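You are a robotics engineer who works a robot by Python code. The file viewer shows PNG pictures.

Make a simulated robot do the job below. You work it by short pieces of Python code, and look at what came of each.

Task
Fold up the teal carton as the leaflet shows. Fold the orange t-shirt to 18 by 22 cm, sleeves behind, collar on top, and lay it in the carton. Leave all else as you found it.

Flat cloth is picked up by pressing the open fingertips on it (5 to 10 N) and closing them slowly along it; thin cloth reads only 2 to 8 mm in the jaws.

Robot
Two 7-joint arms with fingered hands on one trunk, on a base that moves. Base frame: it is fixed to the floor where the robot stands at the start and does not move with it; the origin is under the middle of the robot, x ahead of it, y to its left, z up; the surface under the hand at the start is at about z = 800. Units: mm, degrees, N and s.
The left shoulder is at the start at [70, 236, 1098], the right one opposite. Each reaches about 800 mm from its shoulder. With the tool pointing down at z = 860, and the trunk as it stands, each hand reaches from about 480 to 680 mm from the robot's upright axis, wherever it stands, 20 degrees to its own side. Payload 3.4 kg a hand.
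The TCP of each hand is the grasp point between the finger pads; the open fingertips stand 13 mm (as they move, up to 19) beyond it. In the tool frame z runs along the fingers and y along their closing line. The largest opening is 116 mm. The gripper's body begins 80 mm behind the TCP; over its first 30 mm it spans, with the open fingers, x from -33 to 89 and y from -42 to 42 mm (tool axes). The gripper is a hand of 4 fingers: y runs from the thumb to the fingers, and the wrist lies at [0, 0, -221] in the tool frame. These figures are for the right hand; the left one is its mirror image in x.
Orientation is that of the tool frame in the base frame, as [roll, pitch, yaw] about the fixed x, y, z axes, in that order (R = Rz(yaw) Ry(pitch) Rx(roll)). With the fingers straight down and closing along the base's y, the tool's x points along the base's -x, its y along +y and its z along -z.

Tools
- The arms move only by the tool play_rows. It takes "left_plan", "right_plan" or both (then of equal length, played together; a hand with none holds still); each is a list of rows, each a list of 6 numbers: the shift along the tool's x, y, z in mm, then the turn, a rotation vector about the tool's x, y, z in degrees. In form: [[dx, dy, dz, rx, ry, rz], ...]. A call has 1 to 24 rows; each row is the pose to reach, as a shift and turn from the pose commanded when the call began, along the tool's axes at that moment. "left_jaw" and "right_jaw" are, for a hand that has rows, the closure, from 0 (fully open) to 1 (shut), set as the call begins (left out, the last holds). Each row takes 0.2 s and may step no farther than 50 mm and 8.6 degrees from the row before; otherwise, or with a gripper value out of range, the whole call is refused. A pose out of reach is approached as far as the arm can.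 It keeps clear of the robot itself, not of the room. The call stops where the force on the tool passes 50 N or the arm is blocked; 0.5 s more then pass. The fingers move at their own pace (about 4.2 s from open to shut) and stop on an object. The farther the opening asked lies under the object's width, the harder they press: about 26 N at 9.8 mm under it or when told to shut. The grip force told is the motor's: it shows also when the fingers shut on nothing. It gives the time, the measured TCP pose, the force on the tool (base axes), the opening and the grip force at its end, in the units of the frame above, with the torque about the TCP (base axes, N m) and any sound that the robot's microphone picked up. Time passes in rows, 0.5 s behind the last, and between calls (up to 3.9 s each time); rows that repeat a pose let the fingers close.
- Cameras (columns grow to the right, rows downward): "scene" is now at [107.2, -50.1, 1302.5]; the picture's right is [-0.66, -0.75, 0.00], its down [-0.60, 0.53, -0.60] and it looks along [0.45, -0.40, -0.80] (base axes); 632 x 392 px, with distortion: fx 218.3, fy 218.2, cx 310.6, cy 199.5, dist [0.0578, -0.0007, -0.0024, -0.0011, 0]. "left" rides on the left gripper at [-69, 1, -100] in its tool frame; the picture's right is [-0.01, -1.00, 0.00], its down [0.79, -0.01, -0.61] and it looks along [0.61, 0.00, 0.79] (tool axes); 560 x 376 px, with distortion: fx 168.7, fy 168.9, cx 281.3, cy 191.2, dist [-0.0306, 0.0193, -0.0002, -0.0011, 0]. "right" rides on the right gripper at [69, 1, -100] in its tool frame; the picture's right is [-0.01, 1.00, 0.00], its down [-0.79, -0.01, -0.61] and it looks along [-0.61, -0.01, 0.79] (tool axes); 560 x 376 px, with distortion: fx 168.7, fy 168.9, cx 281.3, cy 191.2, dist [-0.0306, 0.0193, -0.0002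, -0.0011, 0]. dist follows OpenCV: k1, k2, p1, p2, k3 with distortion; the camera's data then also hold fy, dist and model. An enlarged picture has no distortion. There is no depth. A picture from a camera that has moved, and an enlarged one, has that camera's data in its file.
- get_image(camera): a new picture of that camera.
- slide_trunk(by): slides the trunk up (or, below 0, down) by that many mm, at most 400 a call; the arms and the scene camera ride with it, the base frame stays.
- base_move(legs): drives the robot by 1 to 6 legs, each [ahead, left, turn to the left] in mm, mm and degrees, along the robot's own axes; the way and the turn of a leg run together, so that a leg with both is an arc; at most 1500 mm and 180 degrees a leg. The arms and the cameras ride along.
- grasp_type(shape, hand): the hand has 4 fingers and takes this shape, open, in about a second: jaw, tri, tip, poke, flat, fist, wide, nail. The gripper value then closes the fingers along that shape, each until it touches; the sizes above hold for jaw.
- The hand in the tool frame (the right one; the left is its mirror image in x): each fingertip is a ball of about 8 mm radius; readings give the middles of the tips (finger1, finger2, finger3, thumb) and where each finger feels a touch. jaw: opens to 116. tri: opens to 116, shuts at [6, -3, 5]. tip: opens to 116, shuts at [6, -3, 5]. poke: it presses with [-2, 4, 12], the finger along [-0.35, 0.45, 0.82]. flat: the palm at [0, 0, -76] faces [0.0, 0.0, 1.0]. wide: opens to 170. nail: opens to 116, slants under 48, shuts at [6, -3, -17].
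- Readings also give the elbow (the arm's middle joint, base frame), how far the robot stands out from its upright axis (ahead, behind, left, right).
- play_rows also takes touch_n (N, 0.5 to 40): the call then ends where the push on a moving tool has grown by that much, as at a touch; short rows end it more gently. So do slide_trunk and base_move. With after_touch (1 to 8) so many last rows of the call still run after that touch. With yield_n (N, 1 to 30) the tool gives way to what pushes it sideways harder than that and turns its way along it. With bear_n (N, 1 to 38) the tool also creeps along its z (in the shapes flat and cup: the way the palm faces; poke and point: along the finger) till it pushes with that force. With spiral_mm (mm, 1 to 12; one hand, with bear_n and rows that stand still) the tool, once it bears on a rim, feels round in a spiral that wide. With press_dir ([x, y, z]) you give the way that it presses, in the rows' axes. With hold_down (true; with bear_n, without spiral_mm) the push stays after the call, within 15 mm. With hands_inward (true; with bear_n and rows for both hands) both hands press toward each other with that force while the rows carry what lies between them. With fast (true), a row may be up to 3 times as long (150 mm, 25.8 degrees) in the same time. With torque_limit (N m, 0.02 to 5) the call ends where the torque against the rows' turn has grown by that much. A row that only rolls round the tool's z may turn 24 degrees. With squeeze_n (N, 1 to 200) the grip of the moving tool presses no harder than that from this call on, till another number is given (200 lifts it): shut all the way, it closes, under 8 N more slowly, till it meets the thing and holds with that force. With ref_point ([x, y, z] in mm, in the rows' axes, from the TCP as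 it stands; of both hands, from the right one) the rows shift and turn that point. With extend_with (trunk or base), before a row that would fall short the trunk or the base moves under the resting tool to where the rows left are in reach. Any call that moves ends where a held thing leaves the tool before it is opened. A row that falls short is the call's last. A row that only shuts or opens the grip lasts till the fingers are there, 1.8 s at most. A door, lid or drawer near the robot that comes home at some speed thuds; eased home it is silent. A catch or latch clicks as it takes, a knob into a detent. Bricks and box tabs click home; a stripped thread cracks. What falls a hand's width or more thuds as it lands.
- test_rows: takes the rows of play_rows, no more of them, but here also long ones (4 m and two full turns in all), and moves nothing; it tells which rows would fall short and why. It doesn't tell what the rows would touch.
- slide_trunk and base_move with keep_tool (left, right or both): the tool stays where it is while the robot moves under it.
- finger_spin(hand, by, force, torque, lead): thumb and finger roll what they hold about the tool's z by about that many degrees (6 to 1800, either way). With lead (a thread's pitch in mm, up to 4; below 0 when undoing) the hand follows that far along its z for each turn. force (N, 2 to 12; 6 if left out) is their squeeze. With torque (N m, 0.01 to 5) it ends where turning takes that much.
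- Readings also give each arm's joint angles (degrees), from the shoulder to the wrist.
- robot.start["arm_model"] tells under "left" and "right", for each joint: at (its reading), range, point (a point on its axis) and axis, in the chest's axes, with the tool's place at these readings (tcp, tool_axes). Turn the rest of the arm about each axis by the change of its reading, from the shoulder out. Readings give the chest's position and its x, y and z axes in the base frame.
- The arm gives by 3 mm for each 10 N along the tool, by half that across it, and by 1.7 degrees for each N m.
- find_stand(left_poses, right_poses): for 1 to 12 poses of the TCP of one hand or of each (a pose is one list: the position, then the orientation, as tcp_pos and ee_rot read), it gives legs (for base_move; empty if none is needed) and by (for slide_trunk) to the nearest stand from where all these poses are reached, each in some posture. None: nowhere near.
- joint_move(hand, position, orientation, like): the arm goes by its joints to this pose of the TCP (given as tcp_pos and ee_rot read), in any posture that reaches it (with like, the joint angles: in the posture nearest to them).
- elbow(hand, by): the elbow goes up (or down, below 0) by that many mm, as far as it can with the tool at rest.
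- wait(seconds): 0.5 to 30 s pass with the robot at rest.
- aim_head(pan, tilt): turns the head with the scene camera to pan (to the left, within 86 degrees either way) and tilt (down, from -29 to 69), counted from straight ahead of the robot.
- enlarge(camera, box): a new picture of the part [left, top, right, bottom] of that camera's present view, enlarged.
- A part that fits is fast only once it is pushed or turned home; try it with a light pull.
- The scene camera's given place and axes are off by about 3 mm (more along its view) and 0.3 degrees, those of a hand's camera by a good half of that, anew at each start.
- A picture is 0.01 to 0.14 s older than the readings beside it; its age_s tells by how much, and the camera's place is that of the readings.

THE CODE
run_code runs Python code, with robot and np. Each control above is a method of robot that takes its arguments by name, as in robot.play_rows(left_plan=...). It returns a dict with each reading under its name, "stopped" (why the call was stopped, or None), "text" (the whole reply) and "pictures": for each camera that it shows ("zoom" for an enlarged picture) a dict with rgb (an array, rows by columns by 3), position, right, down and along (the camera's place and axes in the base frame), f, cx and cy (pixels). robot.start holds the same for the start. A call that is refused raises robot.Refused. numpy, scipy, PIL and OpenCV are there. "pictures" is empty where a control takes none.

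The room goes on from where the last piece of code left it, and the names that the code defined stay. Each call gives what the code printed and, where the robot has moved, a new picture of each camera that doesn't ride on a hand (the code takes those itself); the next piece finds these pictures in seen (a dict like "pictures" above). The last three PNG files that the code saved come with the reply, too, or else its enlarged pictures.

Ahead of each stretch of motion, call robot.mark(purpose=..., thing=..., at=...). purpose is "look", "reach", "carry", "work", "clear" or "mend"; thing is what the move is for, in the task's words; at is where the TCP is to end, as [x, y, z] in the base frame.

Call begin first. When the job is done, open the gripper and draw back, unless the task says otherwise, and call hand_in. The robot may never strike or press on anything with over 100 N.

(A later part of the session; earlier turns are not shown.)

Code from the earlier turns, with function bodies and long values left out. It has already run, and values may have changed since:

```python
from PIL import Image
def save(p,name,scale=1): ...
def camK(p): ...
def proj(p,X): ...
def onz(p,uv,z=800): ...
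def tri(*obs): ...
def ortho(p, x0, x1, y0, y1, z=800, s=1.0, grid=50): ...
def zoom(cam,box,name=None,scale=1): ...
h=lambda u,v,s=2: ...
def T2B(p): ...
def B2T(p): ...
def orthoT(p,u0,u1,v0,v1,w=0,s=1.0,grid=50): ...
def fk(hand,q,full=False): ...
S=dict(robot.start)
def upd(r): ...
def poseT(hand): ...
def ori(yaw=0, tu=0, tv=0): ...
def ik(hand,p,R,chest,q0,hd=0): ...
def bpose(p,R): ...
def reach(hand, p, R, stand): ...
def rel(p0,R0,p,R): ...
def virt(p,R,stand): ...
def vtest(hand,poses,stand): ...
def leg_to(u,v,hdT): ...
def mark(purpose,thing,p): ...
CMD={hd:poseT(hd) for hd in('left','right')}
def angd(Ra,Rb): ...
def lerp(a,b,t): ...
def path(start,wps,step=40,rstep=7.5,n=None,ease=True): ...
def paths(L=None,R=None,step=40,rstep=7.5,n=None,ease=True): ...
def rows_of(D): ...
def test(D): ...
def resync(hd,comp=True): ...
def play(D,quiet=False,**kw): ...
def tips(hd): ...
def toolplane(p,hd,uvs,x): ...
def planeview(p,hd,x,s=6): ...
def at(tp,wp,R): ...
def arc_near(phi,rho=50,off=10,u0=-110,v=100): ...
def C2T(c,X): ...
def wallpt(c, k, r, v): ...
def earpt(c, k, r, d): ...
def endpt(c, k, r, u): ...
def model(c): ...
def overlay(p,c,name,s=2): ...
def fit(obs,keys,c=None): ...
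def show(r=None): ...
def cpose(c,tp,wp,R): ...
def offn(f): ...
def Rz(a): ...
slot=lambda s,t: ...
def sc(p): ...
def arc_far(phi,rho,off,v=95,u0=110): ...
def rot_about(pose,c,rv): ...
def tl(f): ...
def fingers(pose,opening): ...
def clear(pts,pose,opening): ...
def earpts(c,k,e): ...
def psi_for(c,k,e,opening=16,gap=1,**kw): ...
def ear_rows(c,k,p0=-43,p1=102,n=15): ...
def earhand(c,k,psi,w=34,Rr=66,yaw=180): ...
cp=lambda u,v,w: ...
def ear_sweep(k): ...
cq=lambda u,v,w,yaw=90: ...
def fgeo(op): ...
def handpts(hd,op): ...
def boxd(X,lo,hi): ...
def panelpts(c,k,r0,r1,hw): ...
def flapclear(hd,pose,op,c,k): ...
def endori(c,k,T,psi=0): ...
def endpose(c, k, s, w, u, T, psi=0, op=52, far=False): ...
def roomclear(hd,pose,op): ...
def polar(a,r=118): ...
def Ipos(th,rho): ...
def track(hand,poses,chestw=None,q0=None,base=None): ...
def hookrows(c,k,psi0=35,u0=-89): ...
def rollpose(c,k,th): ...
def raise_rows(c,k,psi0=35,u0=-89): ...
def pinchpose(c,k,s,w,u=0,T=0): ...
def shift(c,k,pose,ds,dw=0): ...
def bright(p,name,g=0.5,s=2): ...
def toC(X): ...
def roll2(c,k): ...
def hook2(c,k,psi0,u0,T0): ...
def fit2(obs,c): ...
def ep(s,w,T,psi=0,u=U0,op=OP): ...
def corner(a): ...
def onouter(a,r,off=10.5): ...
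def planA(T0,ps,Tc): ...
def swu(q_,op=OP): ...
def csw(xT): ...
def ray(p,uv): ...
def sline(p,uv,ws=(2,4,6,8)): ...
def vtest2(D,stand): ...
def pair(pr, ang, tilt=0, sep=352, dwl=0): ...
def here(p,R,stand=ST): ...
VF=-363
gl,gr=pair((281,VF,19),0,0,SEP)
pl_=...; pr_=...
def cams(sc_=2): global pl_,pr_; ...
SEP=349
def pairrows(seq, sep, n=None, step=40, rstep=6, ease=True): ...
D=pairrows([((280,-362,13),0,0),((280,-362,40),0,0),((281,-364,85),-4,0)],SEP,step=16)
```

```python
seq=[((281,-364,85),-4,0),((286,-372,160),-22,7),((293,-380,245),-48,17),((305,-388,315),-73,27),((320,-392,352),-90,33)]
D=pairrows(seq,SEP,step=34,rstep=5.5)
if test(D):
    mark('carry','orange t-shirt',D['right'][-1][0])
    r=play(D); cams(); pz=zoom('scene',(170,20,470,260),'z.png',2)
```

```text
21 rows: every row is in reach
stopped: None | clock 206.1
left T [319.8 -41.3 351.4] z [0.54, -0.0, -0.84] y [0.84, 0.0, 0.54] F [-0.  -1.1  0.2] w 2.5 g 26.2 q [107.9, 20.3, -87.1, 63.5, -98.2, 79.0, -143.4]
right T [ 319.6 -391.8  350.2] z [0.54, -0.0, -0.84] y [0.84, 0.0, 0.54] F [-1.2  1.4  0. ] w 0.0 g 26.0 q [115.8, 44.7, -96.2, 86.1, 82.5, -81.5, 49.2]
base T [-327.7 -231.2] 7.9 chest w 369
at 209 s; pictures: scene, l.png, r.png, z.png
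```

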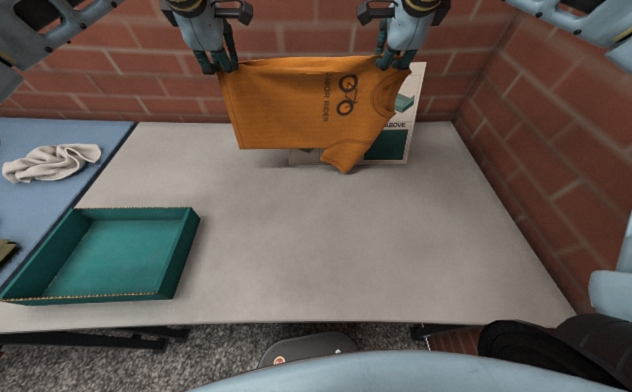

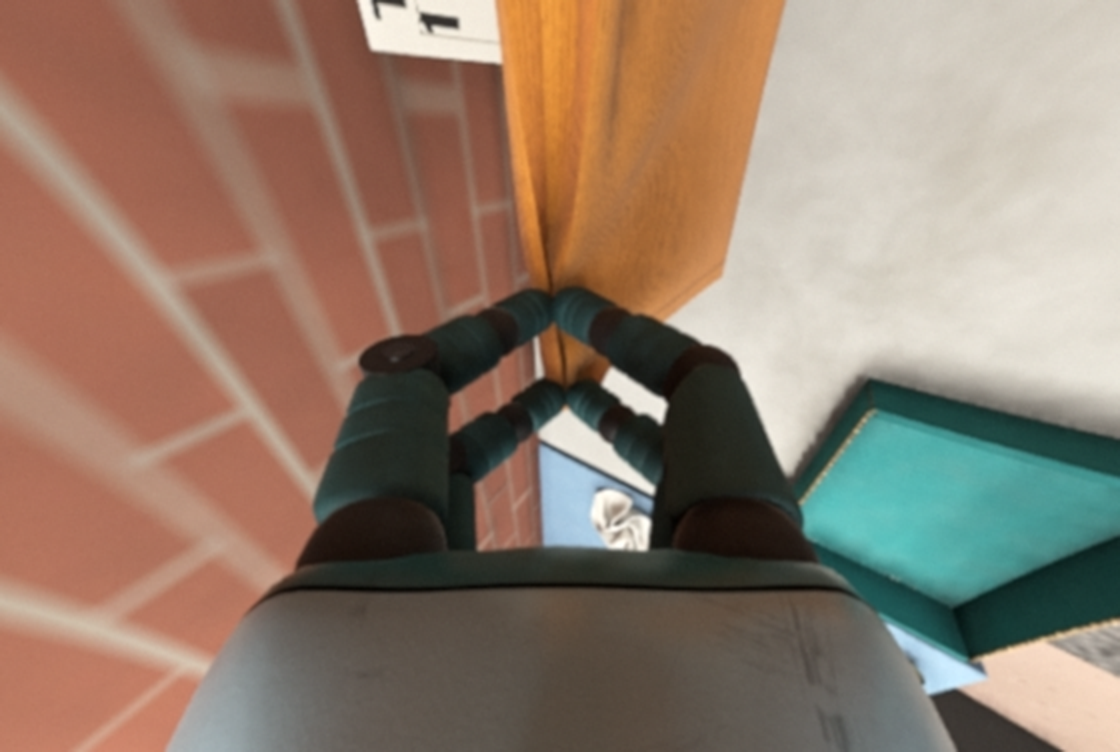

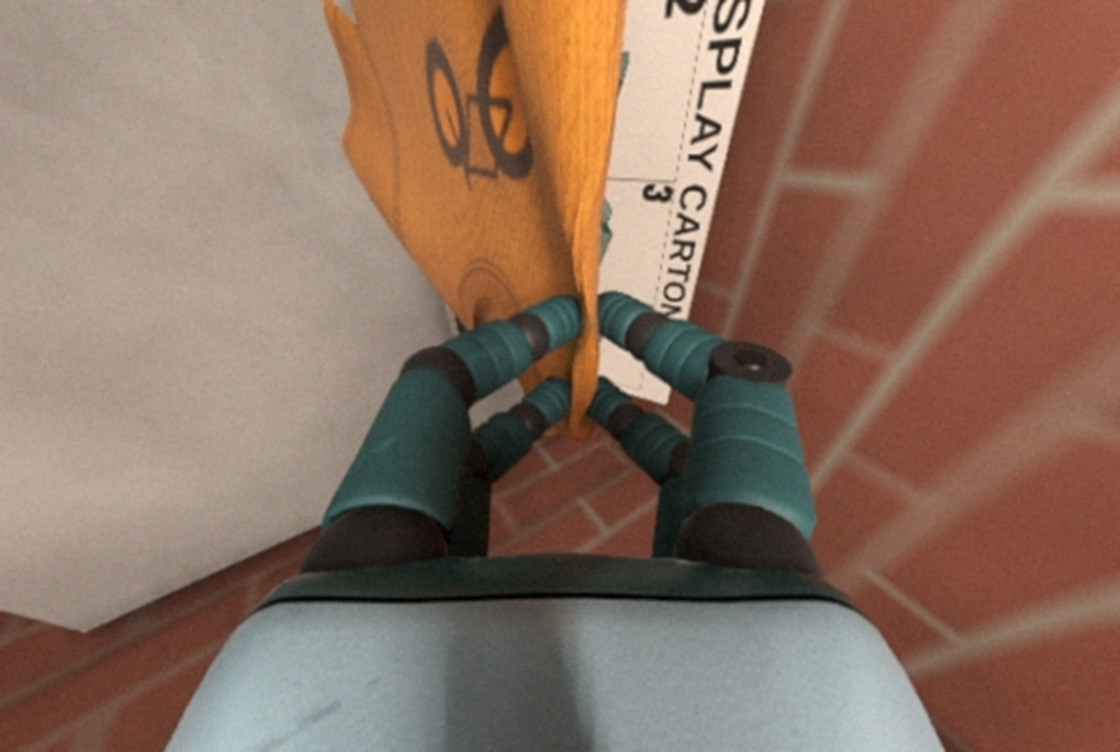

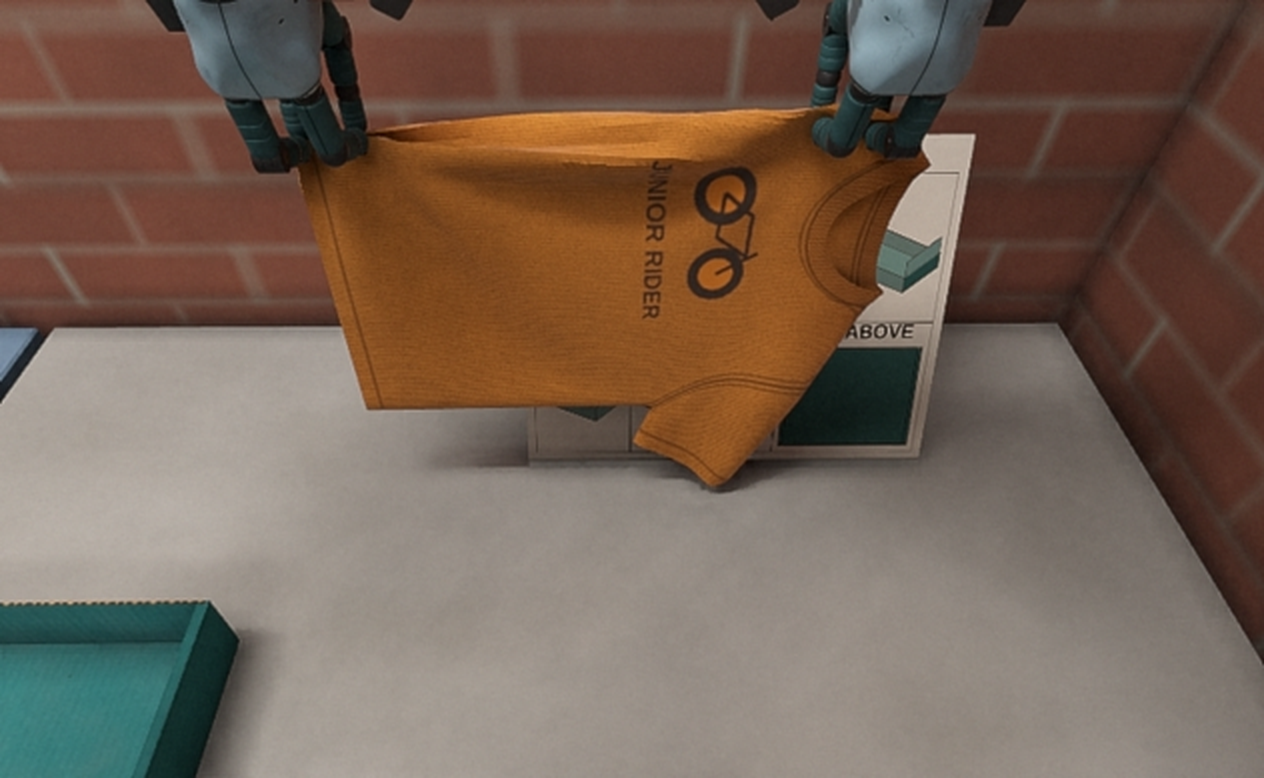

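```python
X,e=tri((sc(pz),h(718,486)),(pr_,h(328,1))); print(B2T(X).round(),e)
X,e=tri((sc(pz),h(368,408)),(pl_,h(722,277))); print(B2T(X).round(),e)
p1=zoom('scene',(310,130,380,185),'a.png',2)
p2=zoom('right',(120,0,260,100),'b.png',2)
```

```text
[ 298. -296.   64.] [45.1, 45.1]
[305. -13. 129.] [1.2, 1.2]
at 214 s; pictures: a.png, b.png
```

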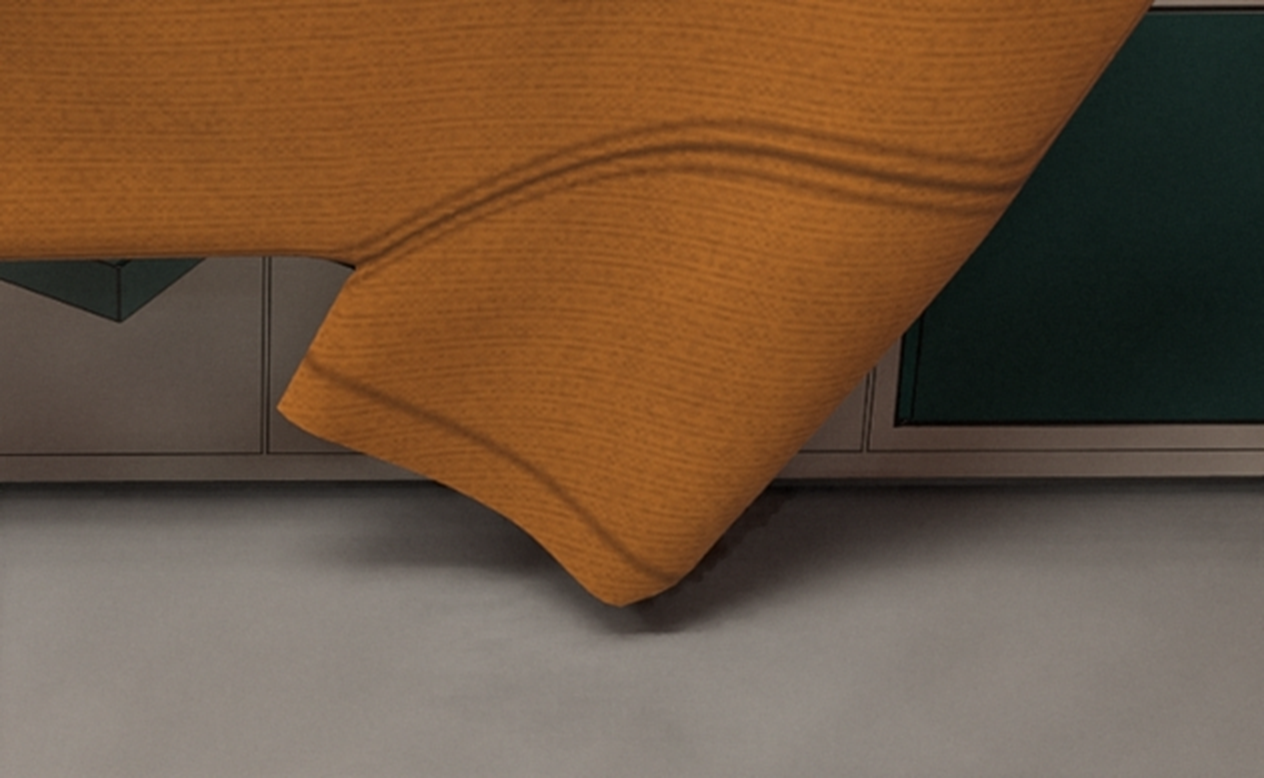

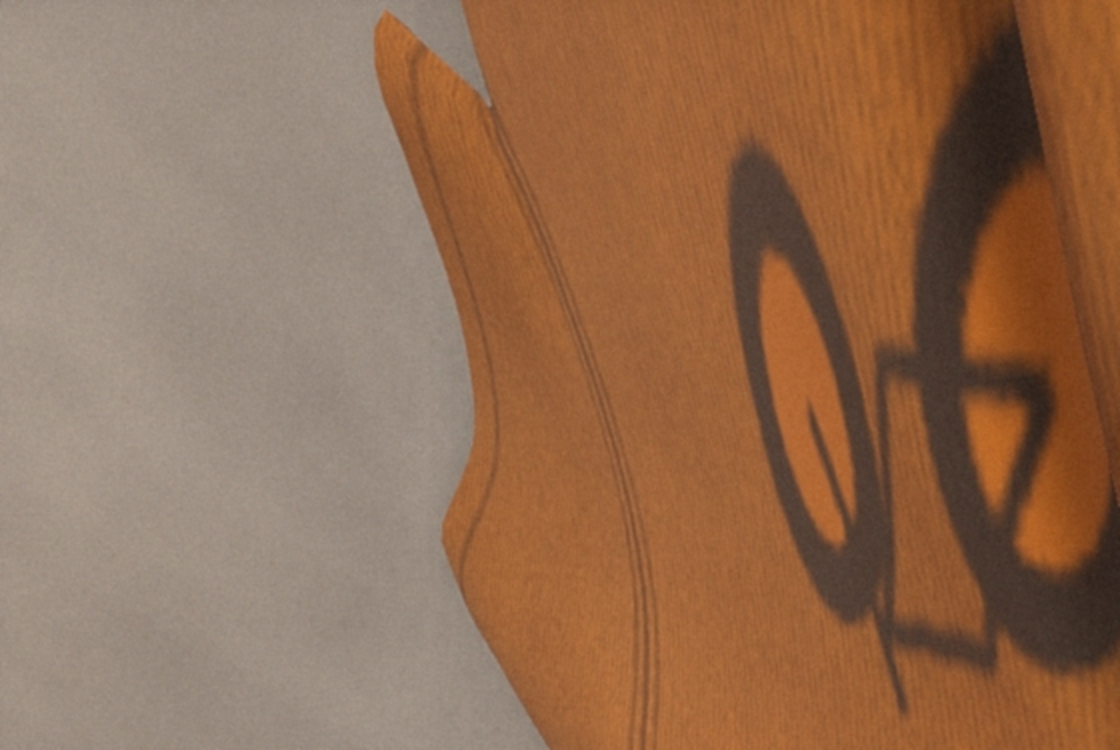

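```python
for a,b in(((618,604),(443,535)),((278,407),(385,10)),((355,266),(490,105))):
    X,e=tri((sc(p1),h(*a)),(p2,h(*b))); print(B2T(X).round(),e)
for end in (-25,-35,-45):
    print(end,test({k:[v] for k,v in zip(('left','right'),pair((end,-392,18),-90,-4,SEP))}))
```

```text
[ 307. -335.   20.] [2.7, 2.7]
[ 320. -255.   71.] [0.1, 0.1]
[ 327. -271.  107.] [0.2, 0.2]
1 rows: every row is in reach
-25 True
1 rows: every row is in reach
-35 True
1 rows: every row is in reach
-45 True
at 219 s; pictures: scene
```

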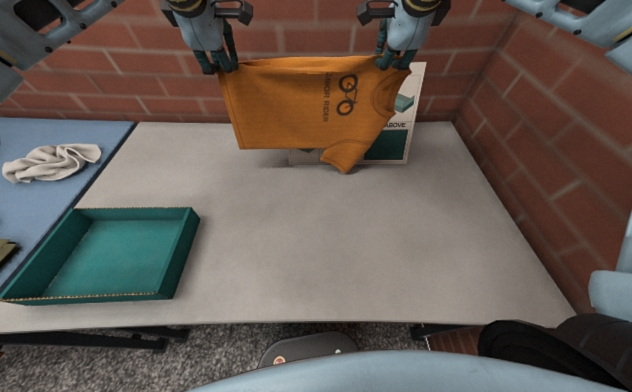

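```python
seq=[((320,-392,352),-90,33),((304,-392,334),-90,32),((240,-392,301),-90,27),((130,-392,180),-90,15)]
D=pairrows(seq,SEP,step=20,rstep=5.5)
if test(D):
    mark('carry','orange t-shirt',(-45,-392,20))
    r=play(D); cams(); pz=zoom('scene',(170,70,470,280),'z.png',2)
```

```text
15 rows: every row is in reach
stopped: None | clock 227.4
left T [129.9 -42.6 179.4] z [0.26, -0.0, -0.97] y [0.97, -0.0, 0.26] F [ 0.4 -0.6  0.2] w 2.4 g 25.6 q [98.3, 44.0, -94.8, 113.0, -97.6, 81.2, -117.9]
right T [ 130.1 -391.6  178.3] z [0.26, -0.0, -0.97] y [0.97, 0.0, 0.26] F [-0.4  0.6  0.4] w 0.0 g 25.9 q [107.1, 63.9, -103.6, 127.7, 82.7, -82.1, 71.8]
base T [-327.7 -231.2] 7.9 chest w 369
at 230 s; pictures: scene, l.png, r.png, z.png
```

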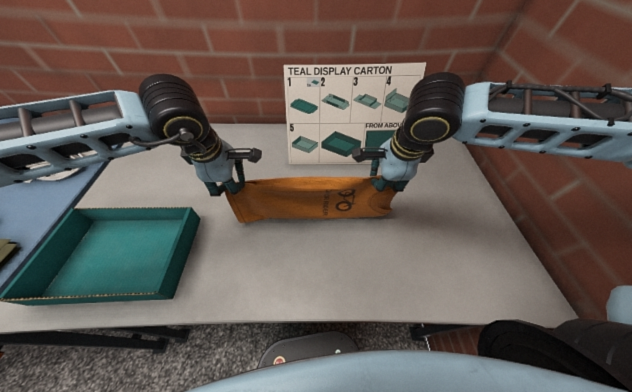

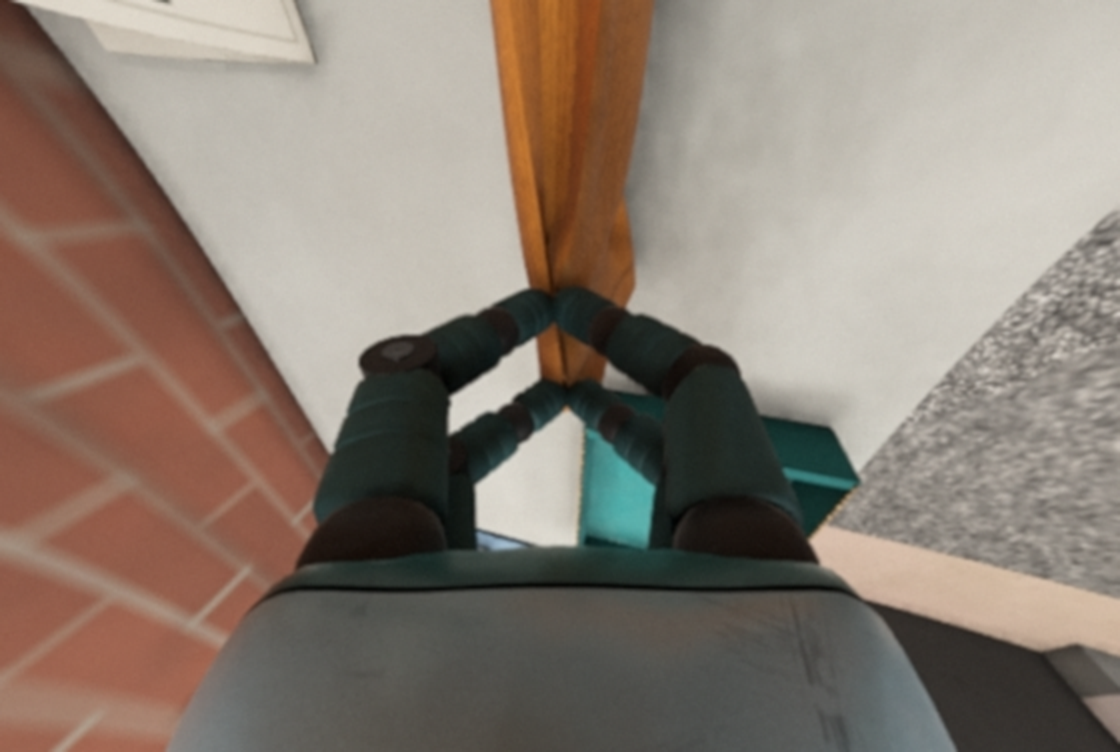

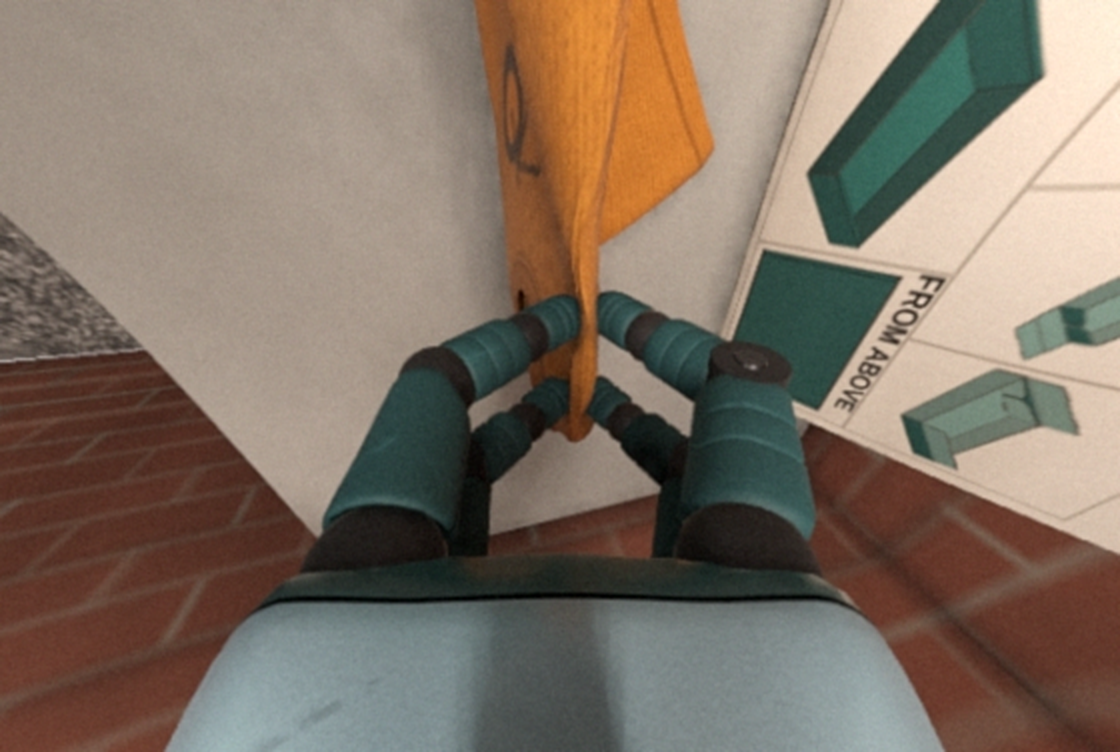

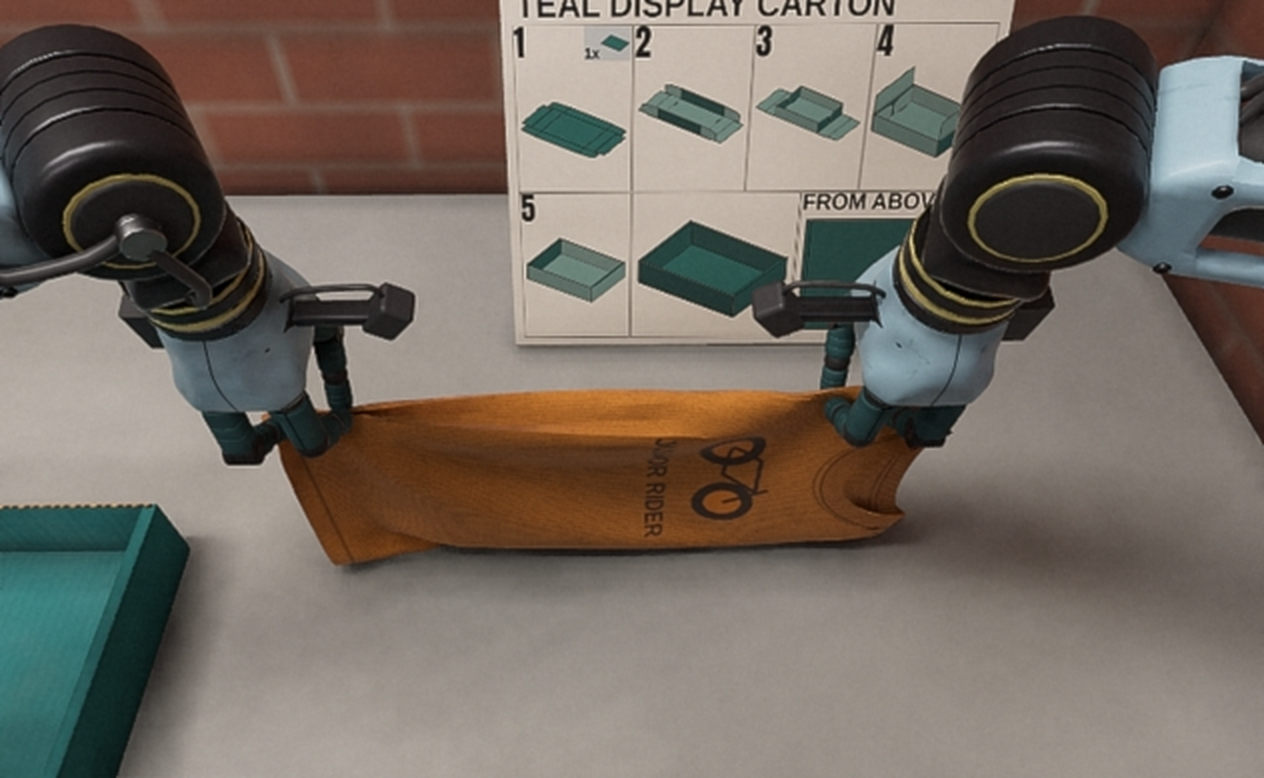

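```python
seq=[((130,-392,180),-90,15),((70,-392,140),-90,9),((-45,-392,24),-90,-5)]
D=pairrows(seq,SEP,step=20,rstep=5.5)
if test(D):
    r=play(D); cams(); pz=zoom('scene',(190,150,470,330),'z.png',2)
```

```text
14 rows: every row is in reach
stopped: None | clock 238.7
left T [-44.6 -42.4  23.7] z [-0.08, 0.0, -1.0] y [1.0, 0.0, -0.08] F [ 0.3 -1.2  1.1] w 2.4 g 26.0 q [82.3, 50.7, -108.7, 129.9, -105.5, 76.0, -106.2]
right T [ -45.3 -392.6   21.6] z [-0.09, -0.0, -1.0] y [1.0, 0.0, -0.09] F [ 0.  -0.3  0.1] w 0.0 g 26.4 q [88.3, 65.7, -120.2, 141.4, 69.0, -71.9, 86.2]
base T [-327.7 -231.2] 7.9 chest w 370
at 240 s; pictures: scene, l.png, r.png, z.png
```

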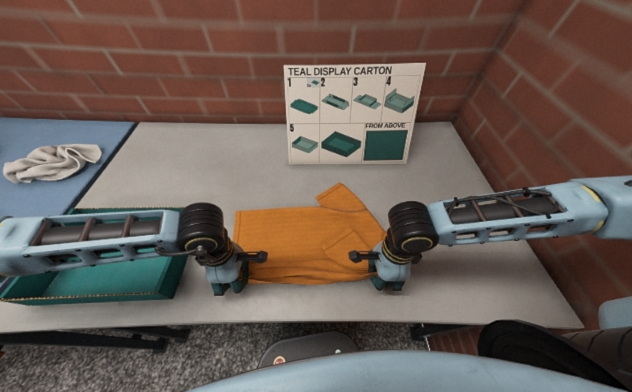

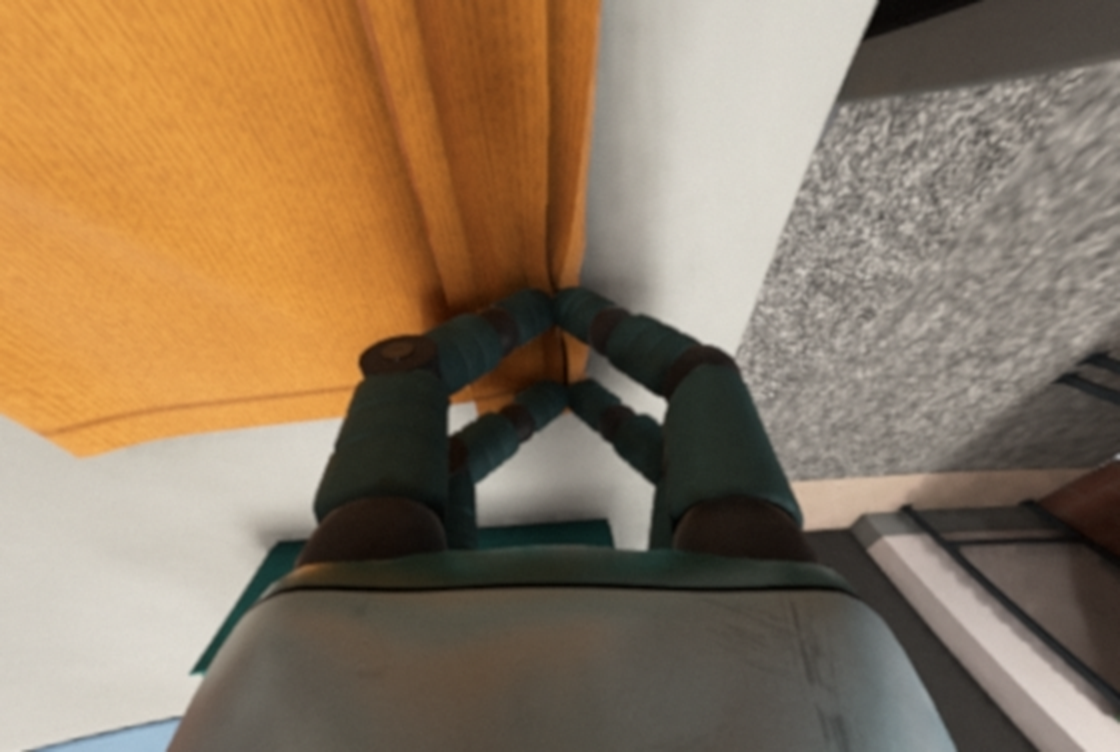

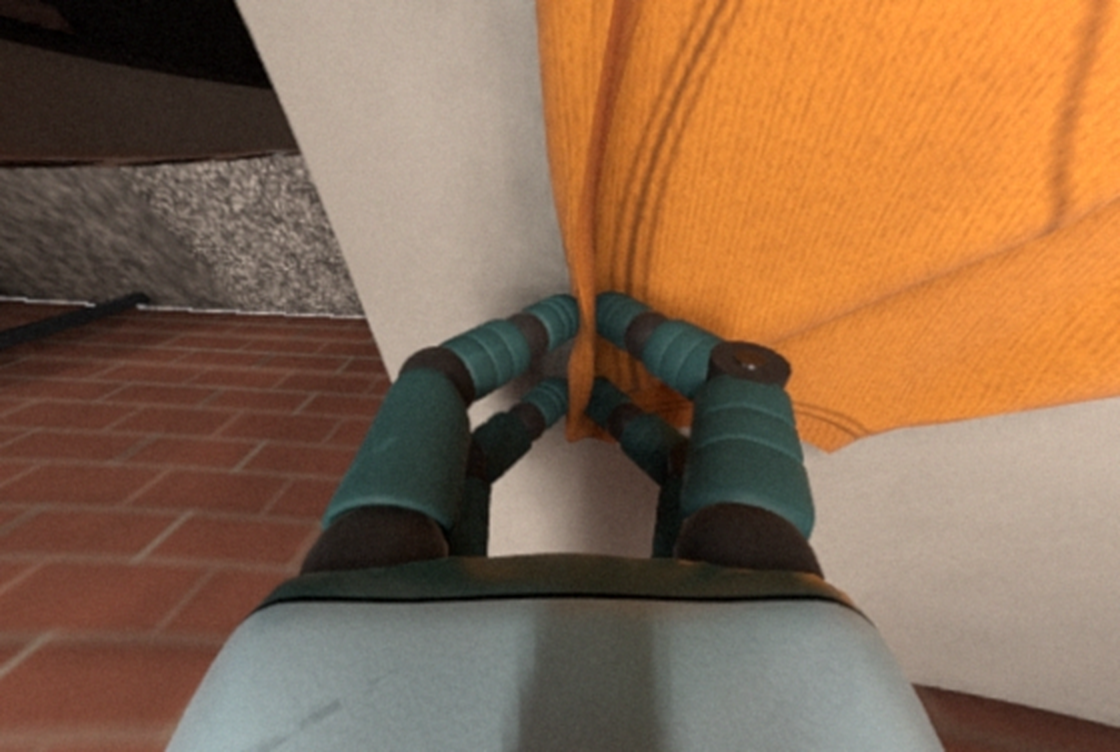

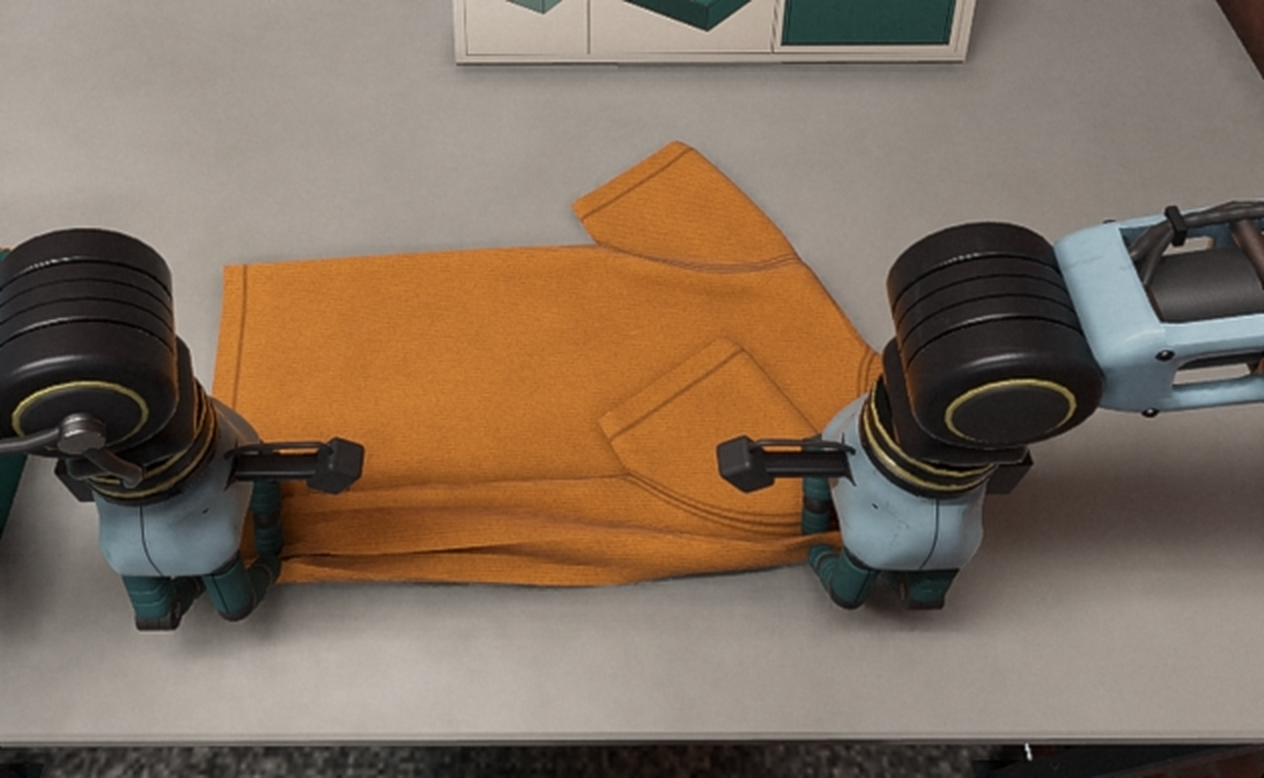

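```python
Image.fromarray(orthoT(sc(pz),-140,340,-500,80,3,2,50)).save('a.png')
```

```text
at 240 s; pictures: a.png
```

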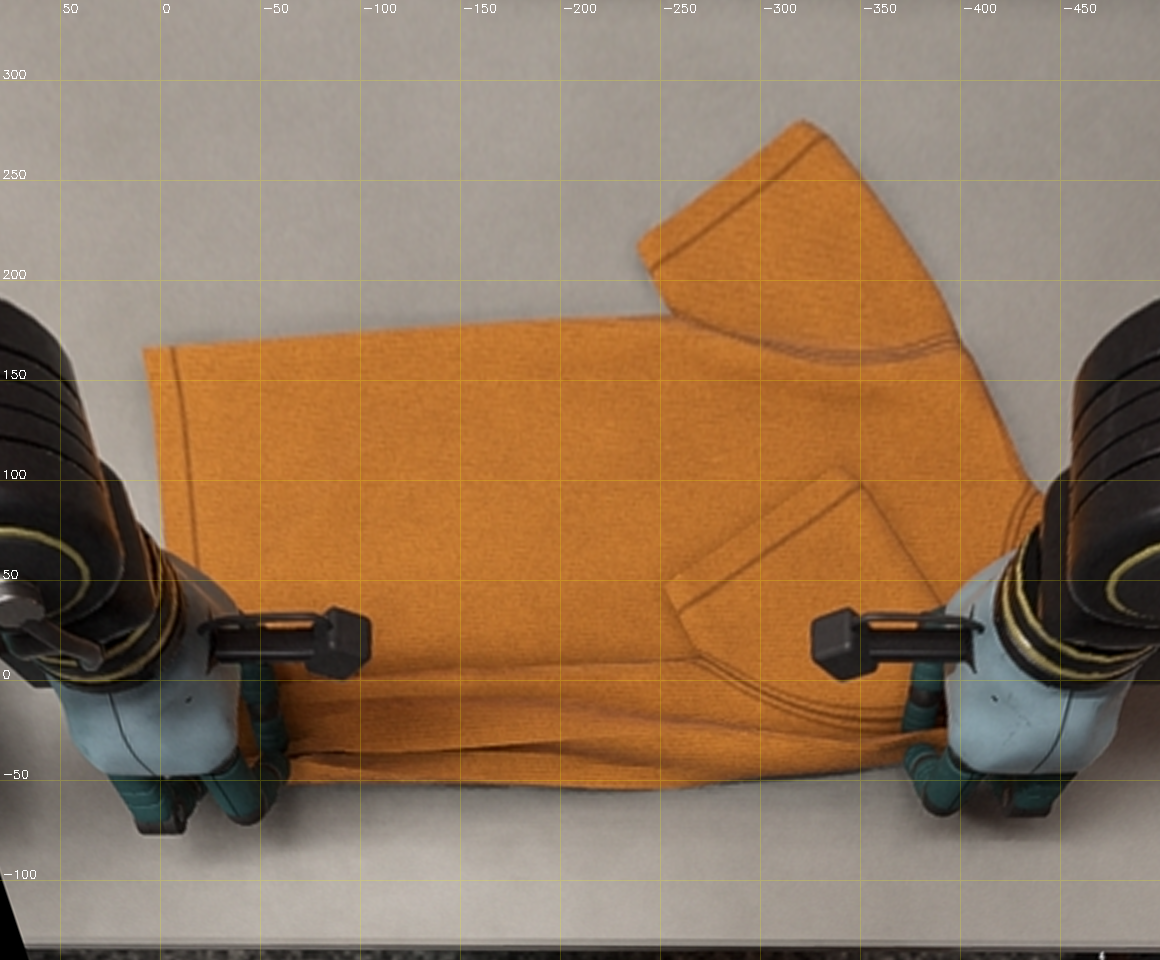

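```python
(pl0,Rl0),(pr0,Rr0)=CMD['left'],CMD['right']
offs=[(0,0,-2),(-1,0,-3),(-2,0,-3),(-3,0,-2),(-4,0,3),(-4,0,16),(-2,0,38),(8,0,62),(25,0,80)]
R0_=ori(0,0,0)
D={'left':[(pl0+o,lerp((pl0,Rl0),(pl0,R0_),max(0,(i-4)/4))[1]) for i,o in enumerate(np.array(offs))],
   'right':[(pr0+o+[0,0,1],lerp((pr0,Rr0),(pr0,R0_),max(0,(i-4)/4))[1]) for i,o in enumerate(np.array(offs))]}
if test(D):
    mark('clear','orange t-shirt',D['right'][-1][0])
    r=play(D,left_jaw=1-36/116,right_jaw=1-36/116); cams(); pz=zoom('scene',(190,150,470,330))
    Image.fromarray(orthoT(sc(pz),-140,340,-500,80,3,2,50)).save('a.png')
```

```text
9 rows: right hand would fall short: row 6, 7, 8, 9 (row 6: joint 4 at its end (1 is at the shoulder); short by 6.0 mm and 1.0 degrees; the last pose is in reach with the trunk moved by 50.0 mm; with extend_with the robot looks for a place from which the rows are in reach)
at 240 s; pictures: scene
```

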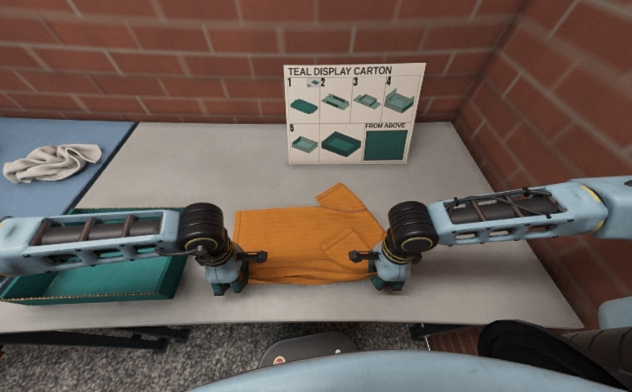

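```python
offs=np.array([(0,0,-2),(-1,0,-3),(-2,0,-3),(-3,0,-2),(-3,0,3),(-3,0,16),(0,0,36),(14,0,58),(38,0,76)])
tr=[-5,-6,-6,-7,-8,-10,-12,-11,-7]; tl=[-5,-5,-5,-5,-5,-4,-3,-1,0]
D={'left':[(pl0+o,ori(0,t,0)) for o,t in zip(offs,tl)],'right':[(pr0+o+[0,0,1],ori(0,t,0)) for o,t in zip(offs,tr)]}
if test(D):
    mark('clear','orange t-shirt',D['right'][-1][0])
    r=play(D,left_jaw=1-36/116,right_jaw=1-36/116); cams(); pz=zoom('scene',(190,150,470,330))
    Image.fromarray(orthoT(sc(pz),-140,340,-500,80,3,2,50)).save('a.png')
```

```text
9 rows: every row is in reach
stopped: None | clock 242.1
left T [ -6.8 -42.5  99.4] z [-0.0, -0.0, -1.0] y [1.0, -0.0, -0.0] F [-0.6 -0.3  0.1] w 36.2 g 0.0 q [90.1, 51.8, -100.2, 130.7, -96.4, 82.3, -108.5]
right T [  -7.5 -392.9   98.4] z [-0.13, 0.0, -0.99] y [0.99, 0.0, -0.13] F [-0.5 -1.1 -1. ] w 36.4 g 0.1 q [97.2, 68.0, -109.2, 138.4, 89.5, -81.2, 77.2]
base T [-327.7 -231.2] 7.9 chest w 370
at 242 s; pictures: scene, l.png, r.png, a.png
```

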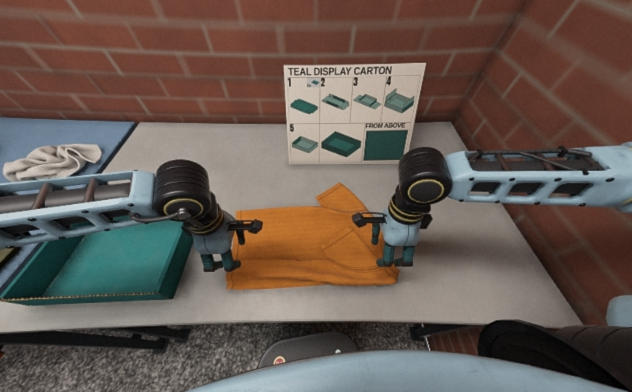

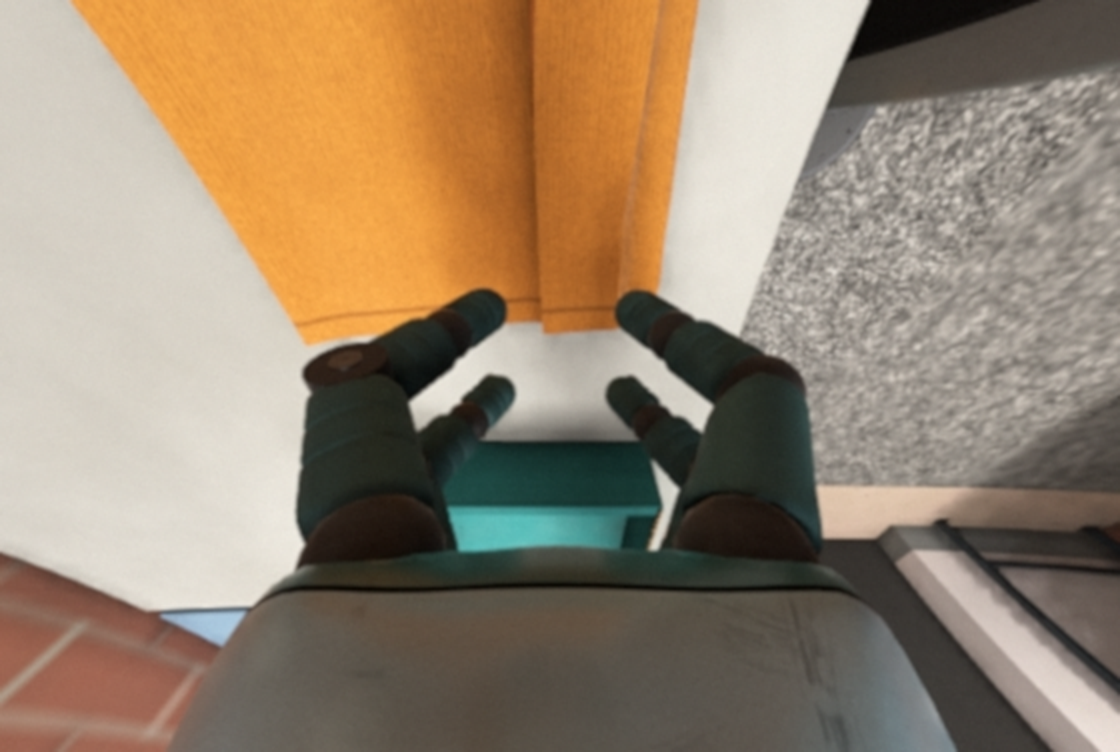

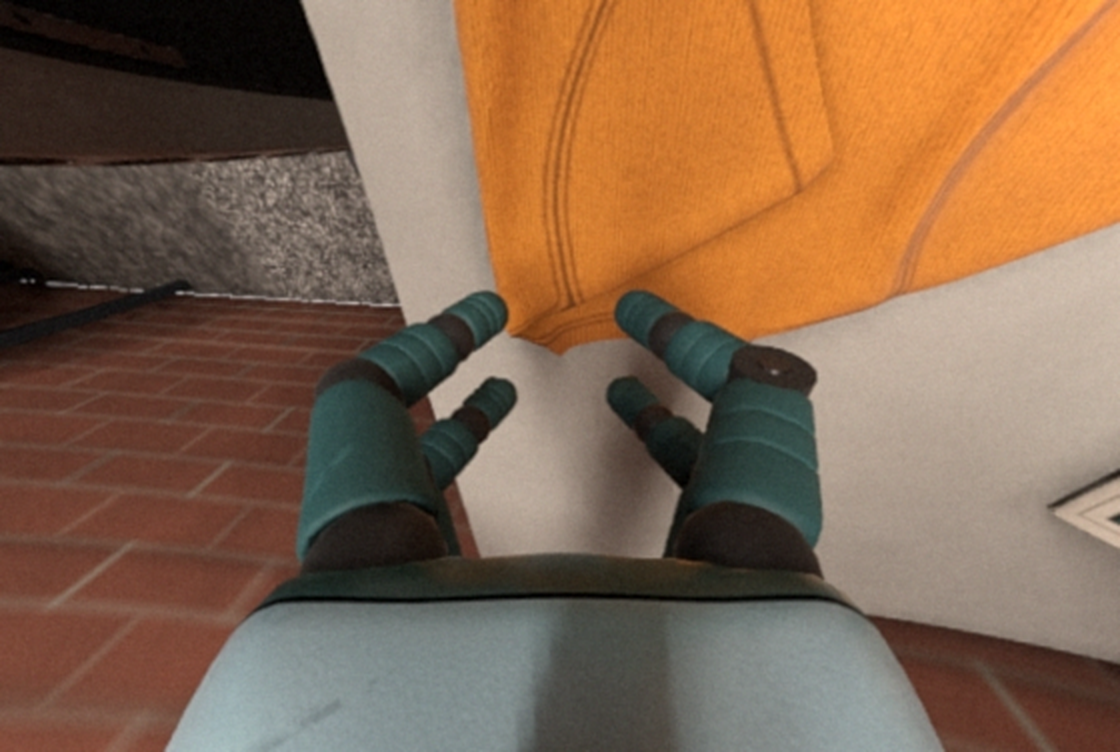

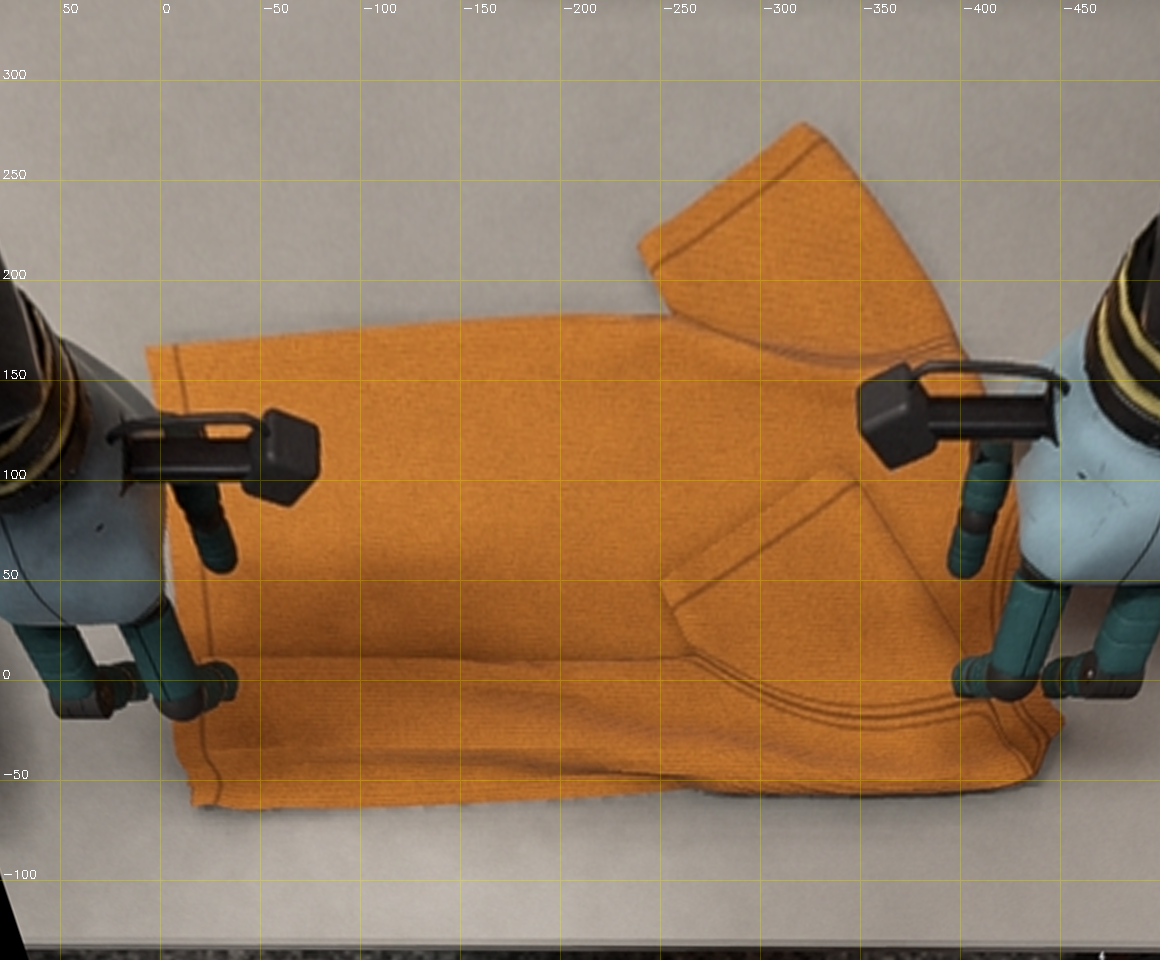

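```python
a=orthoT(pl_,-100,320,-160,80,3,2,50); b=orthoT(pr_,-100,320,-500,-220,3,2,50)
Image.fromarray(np.concatenate([a,b],1)).save('a.png')
p1=zoom('left',(250,60,380,190),'b.png',2)
p2=zoom('scene',(215,190,420,310),'c.png',2)
```

```text
at 242 s; pictures: a.png, b.png, c.png
```

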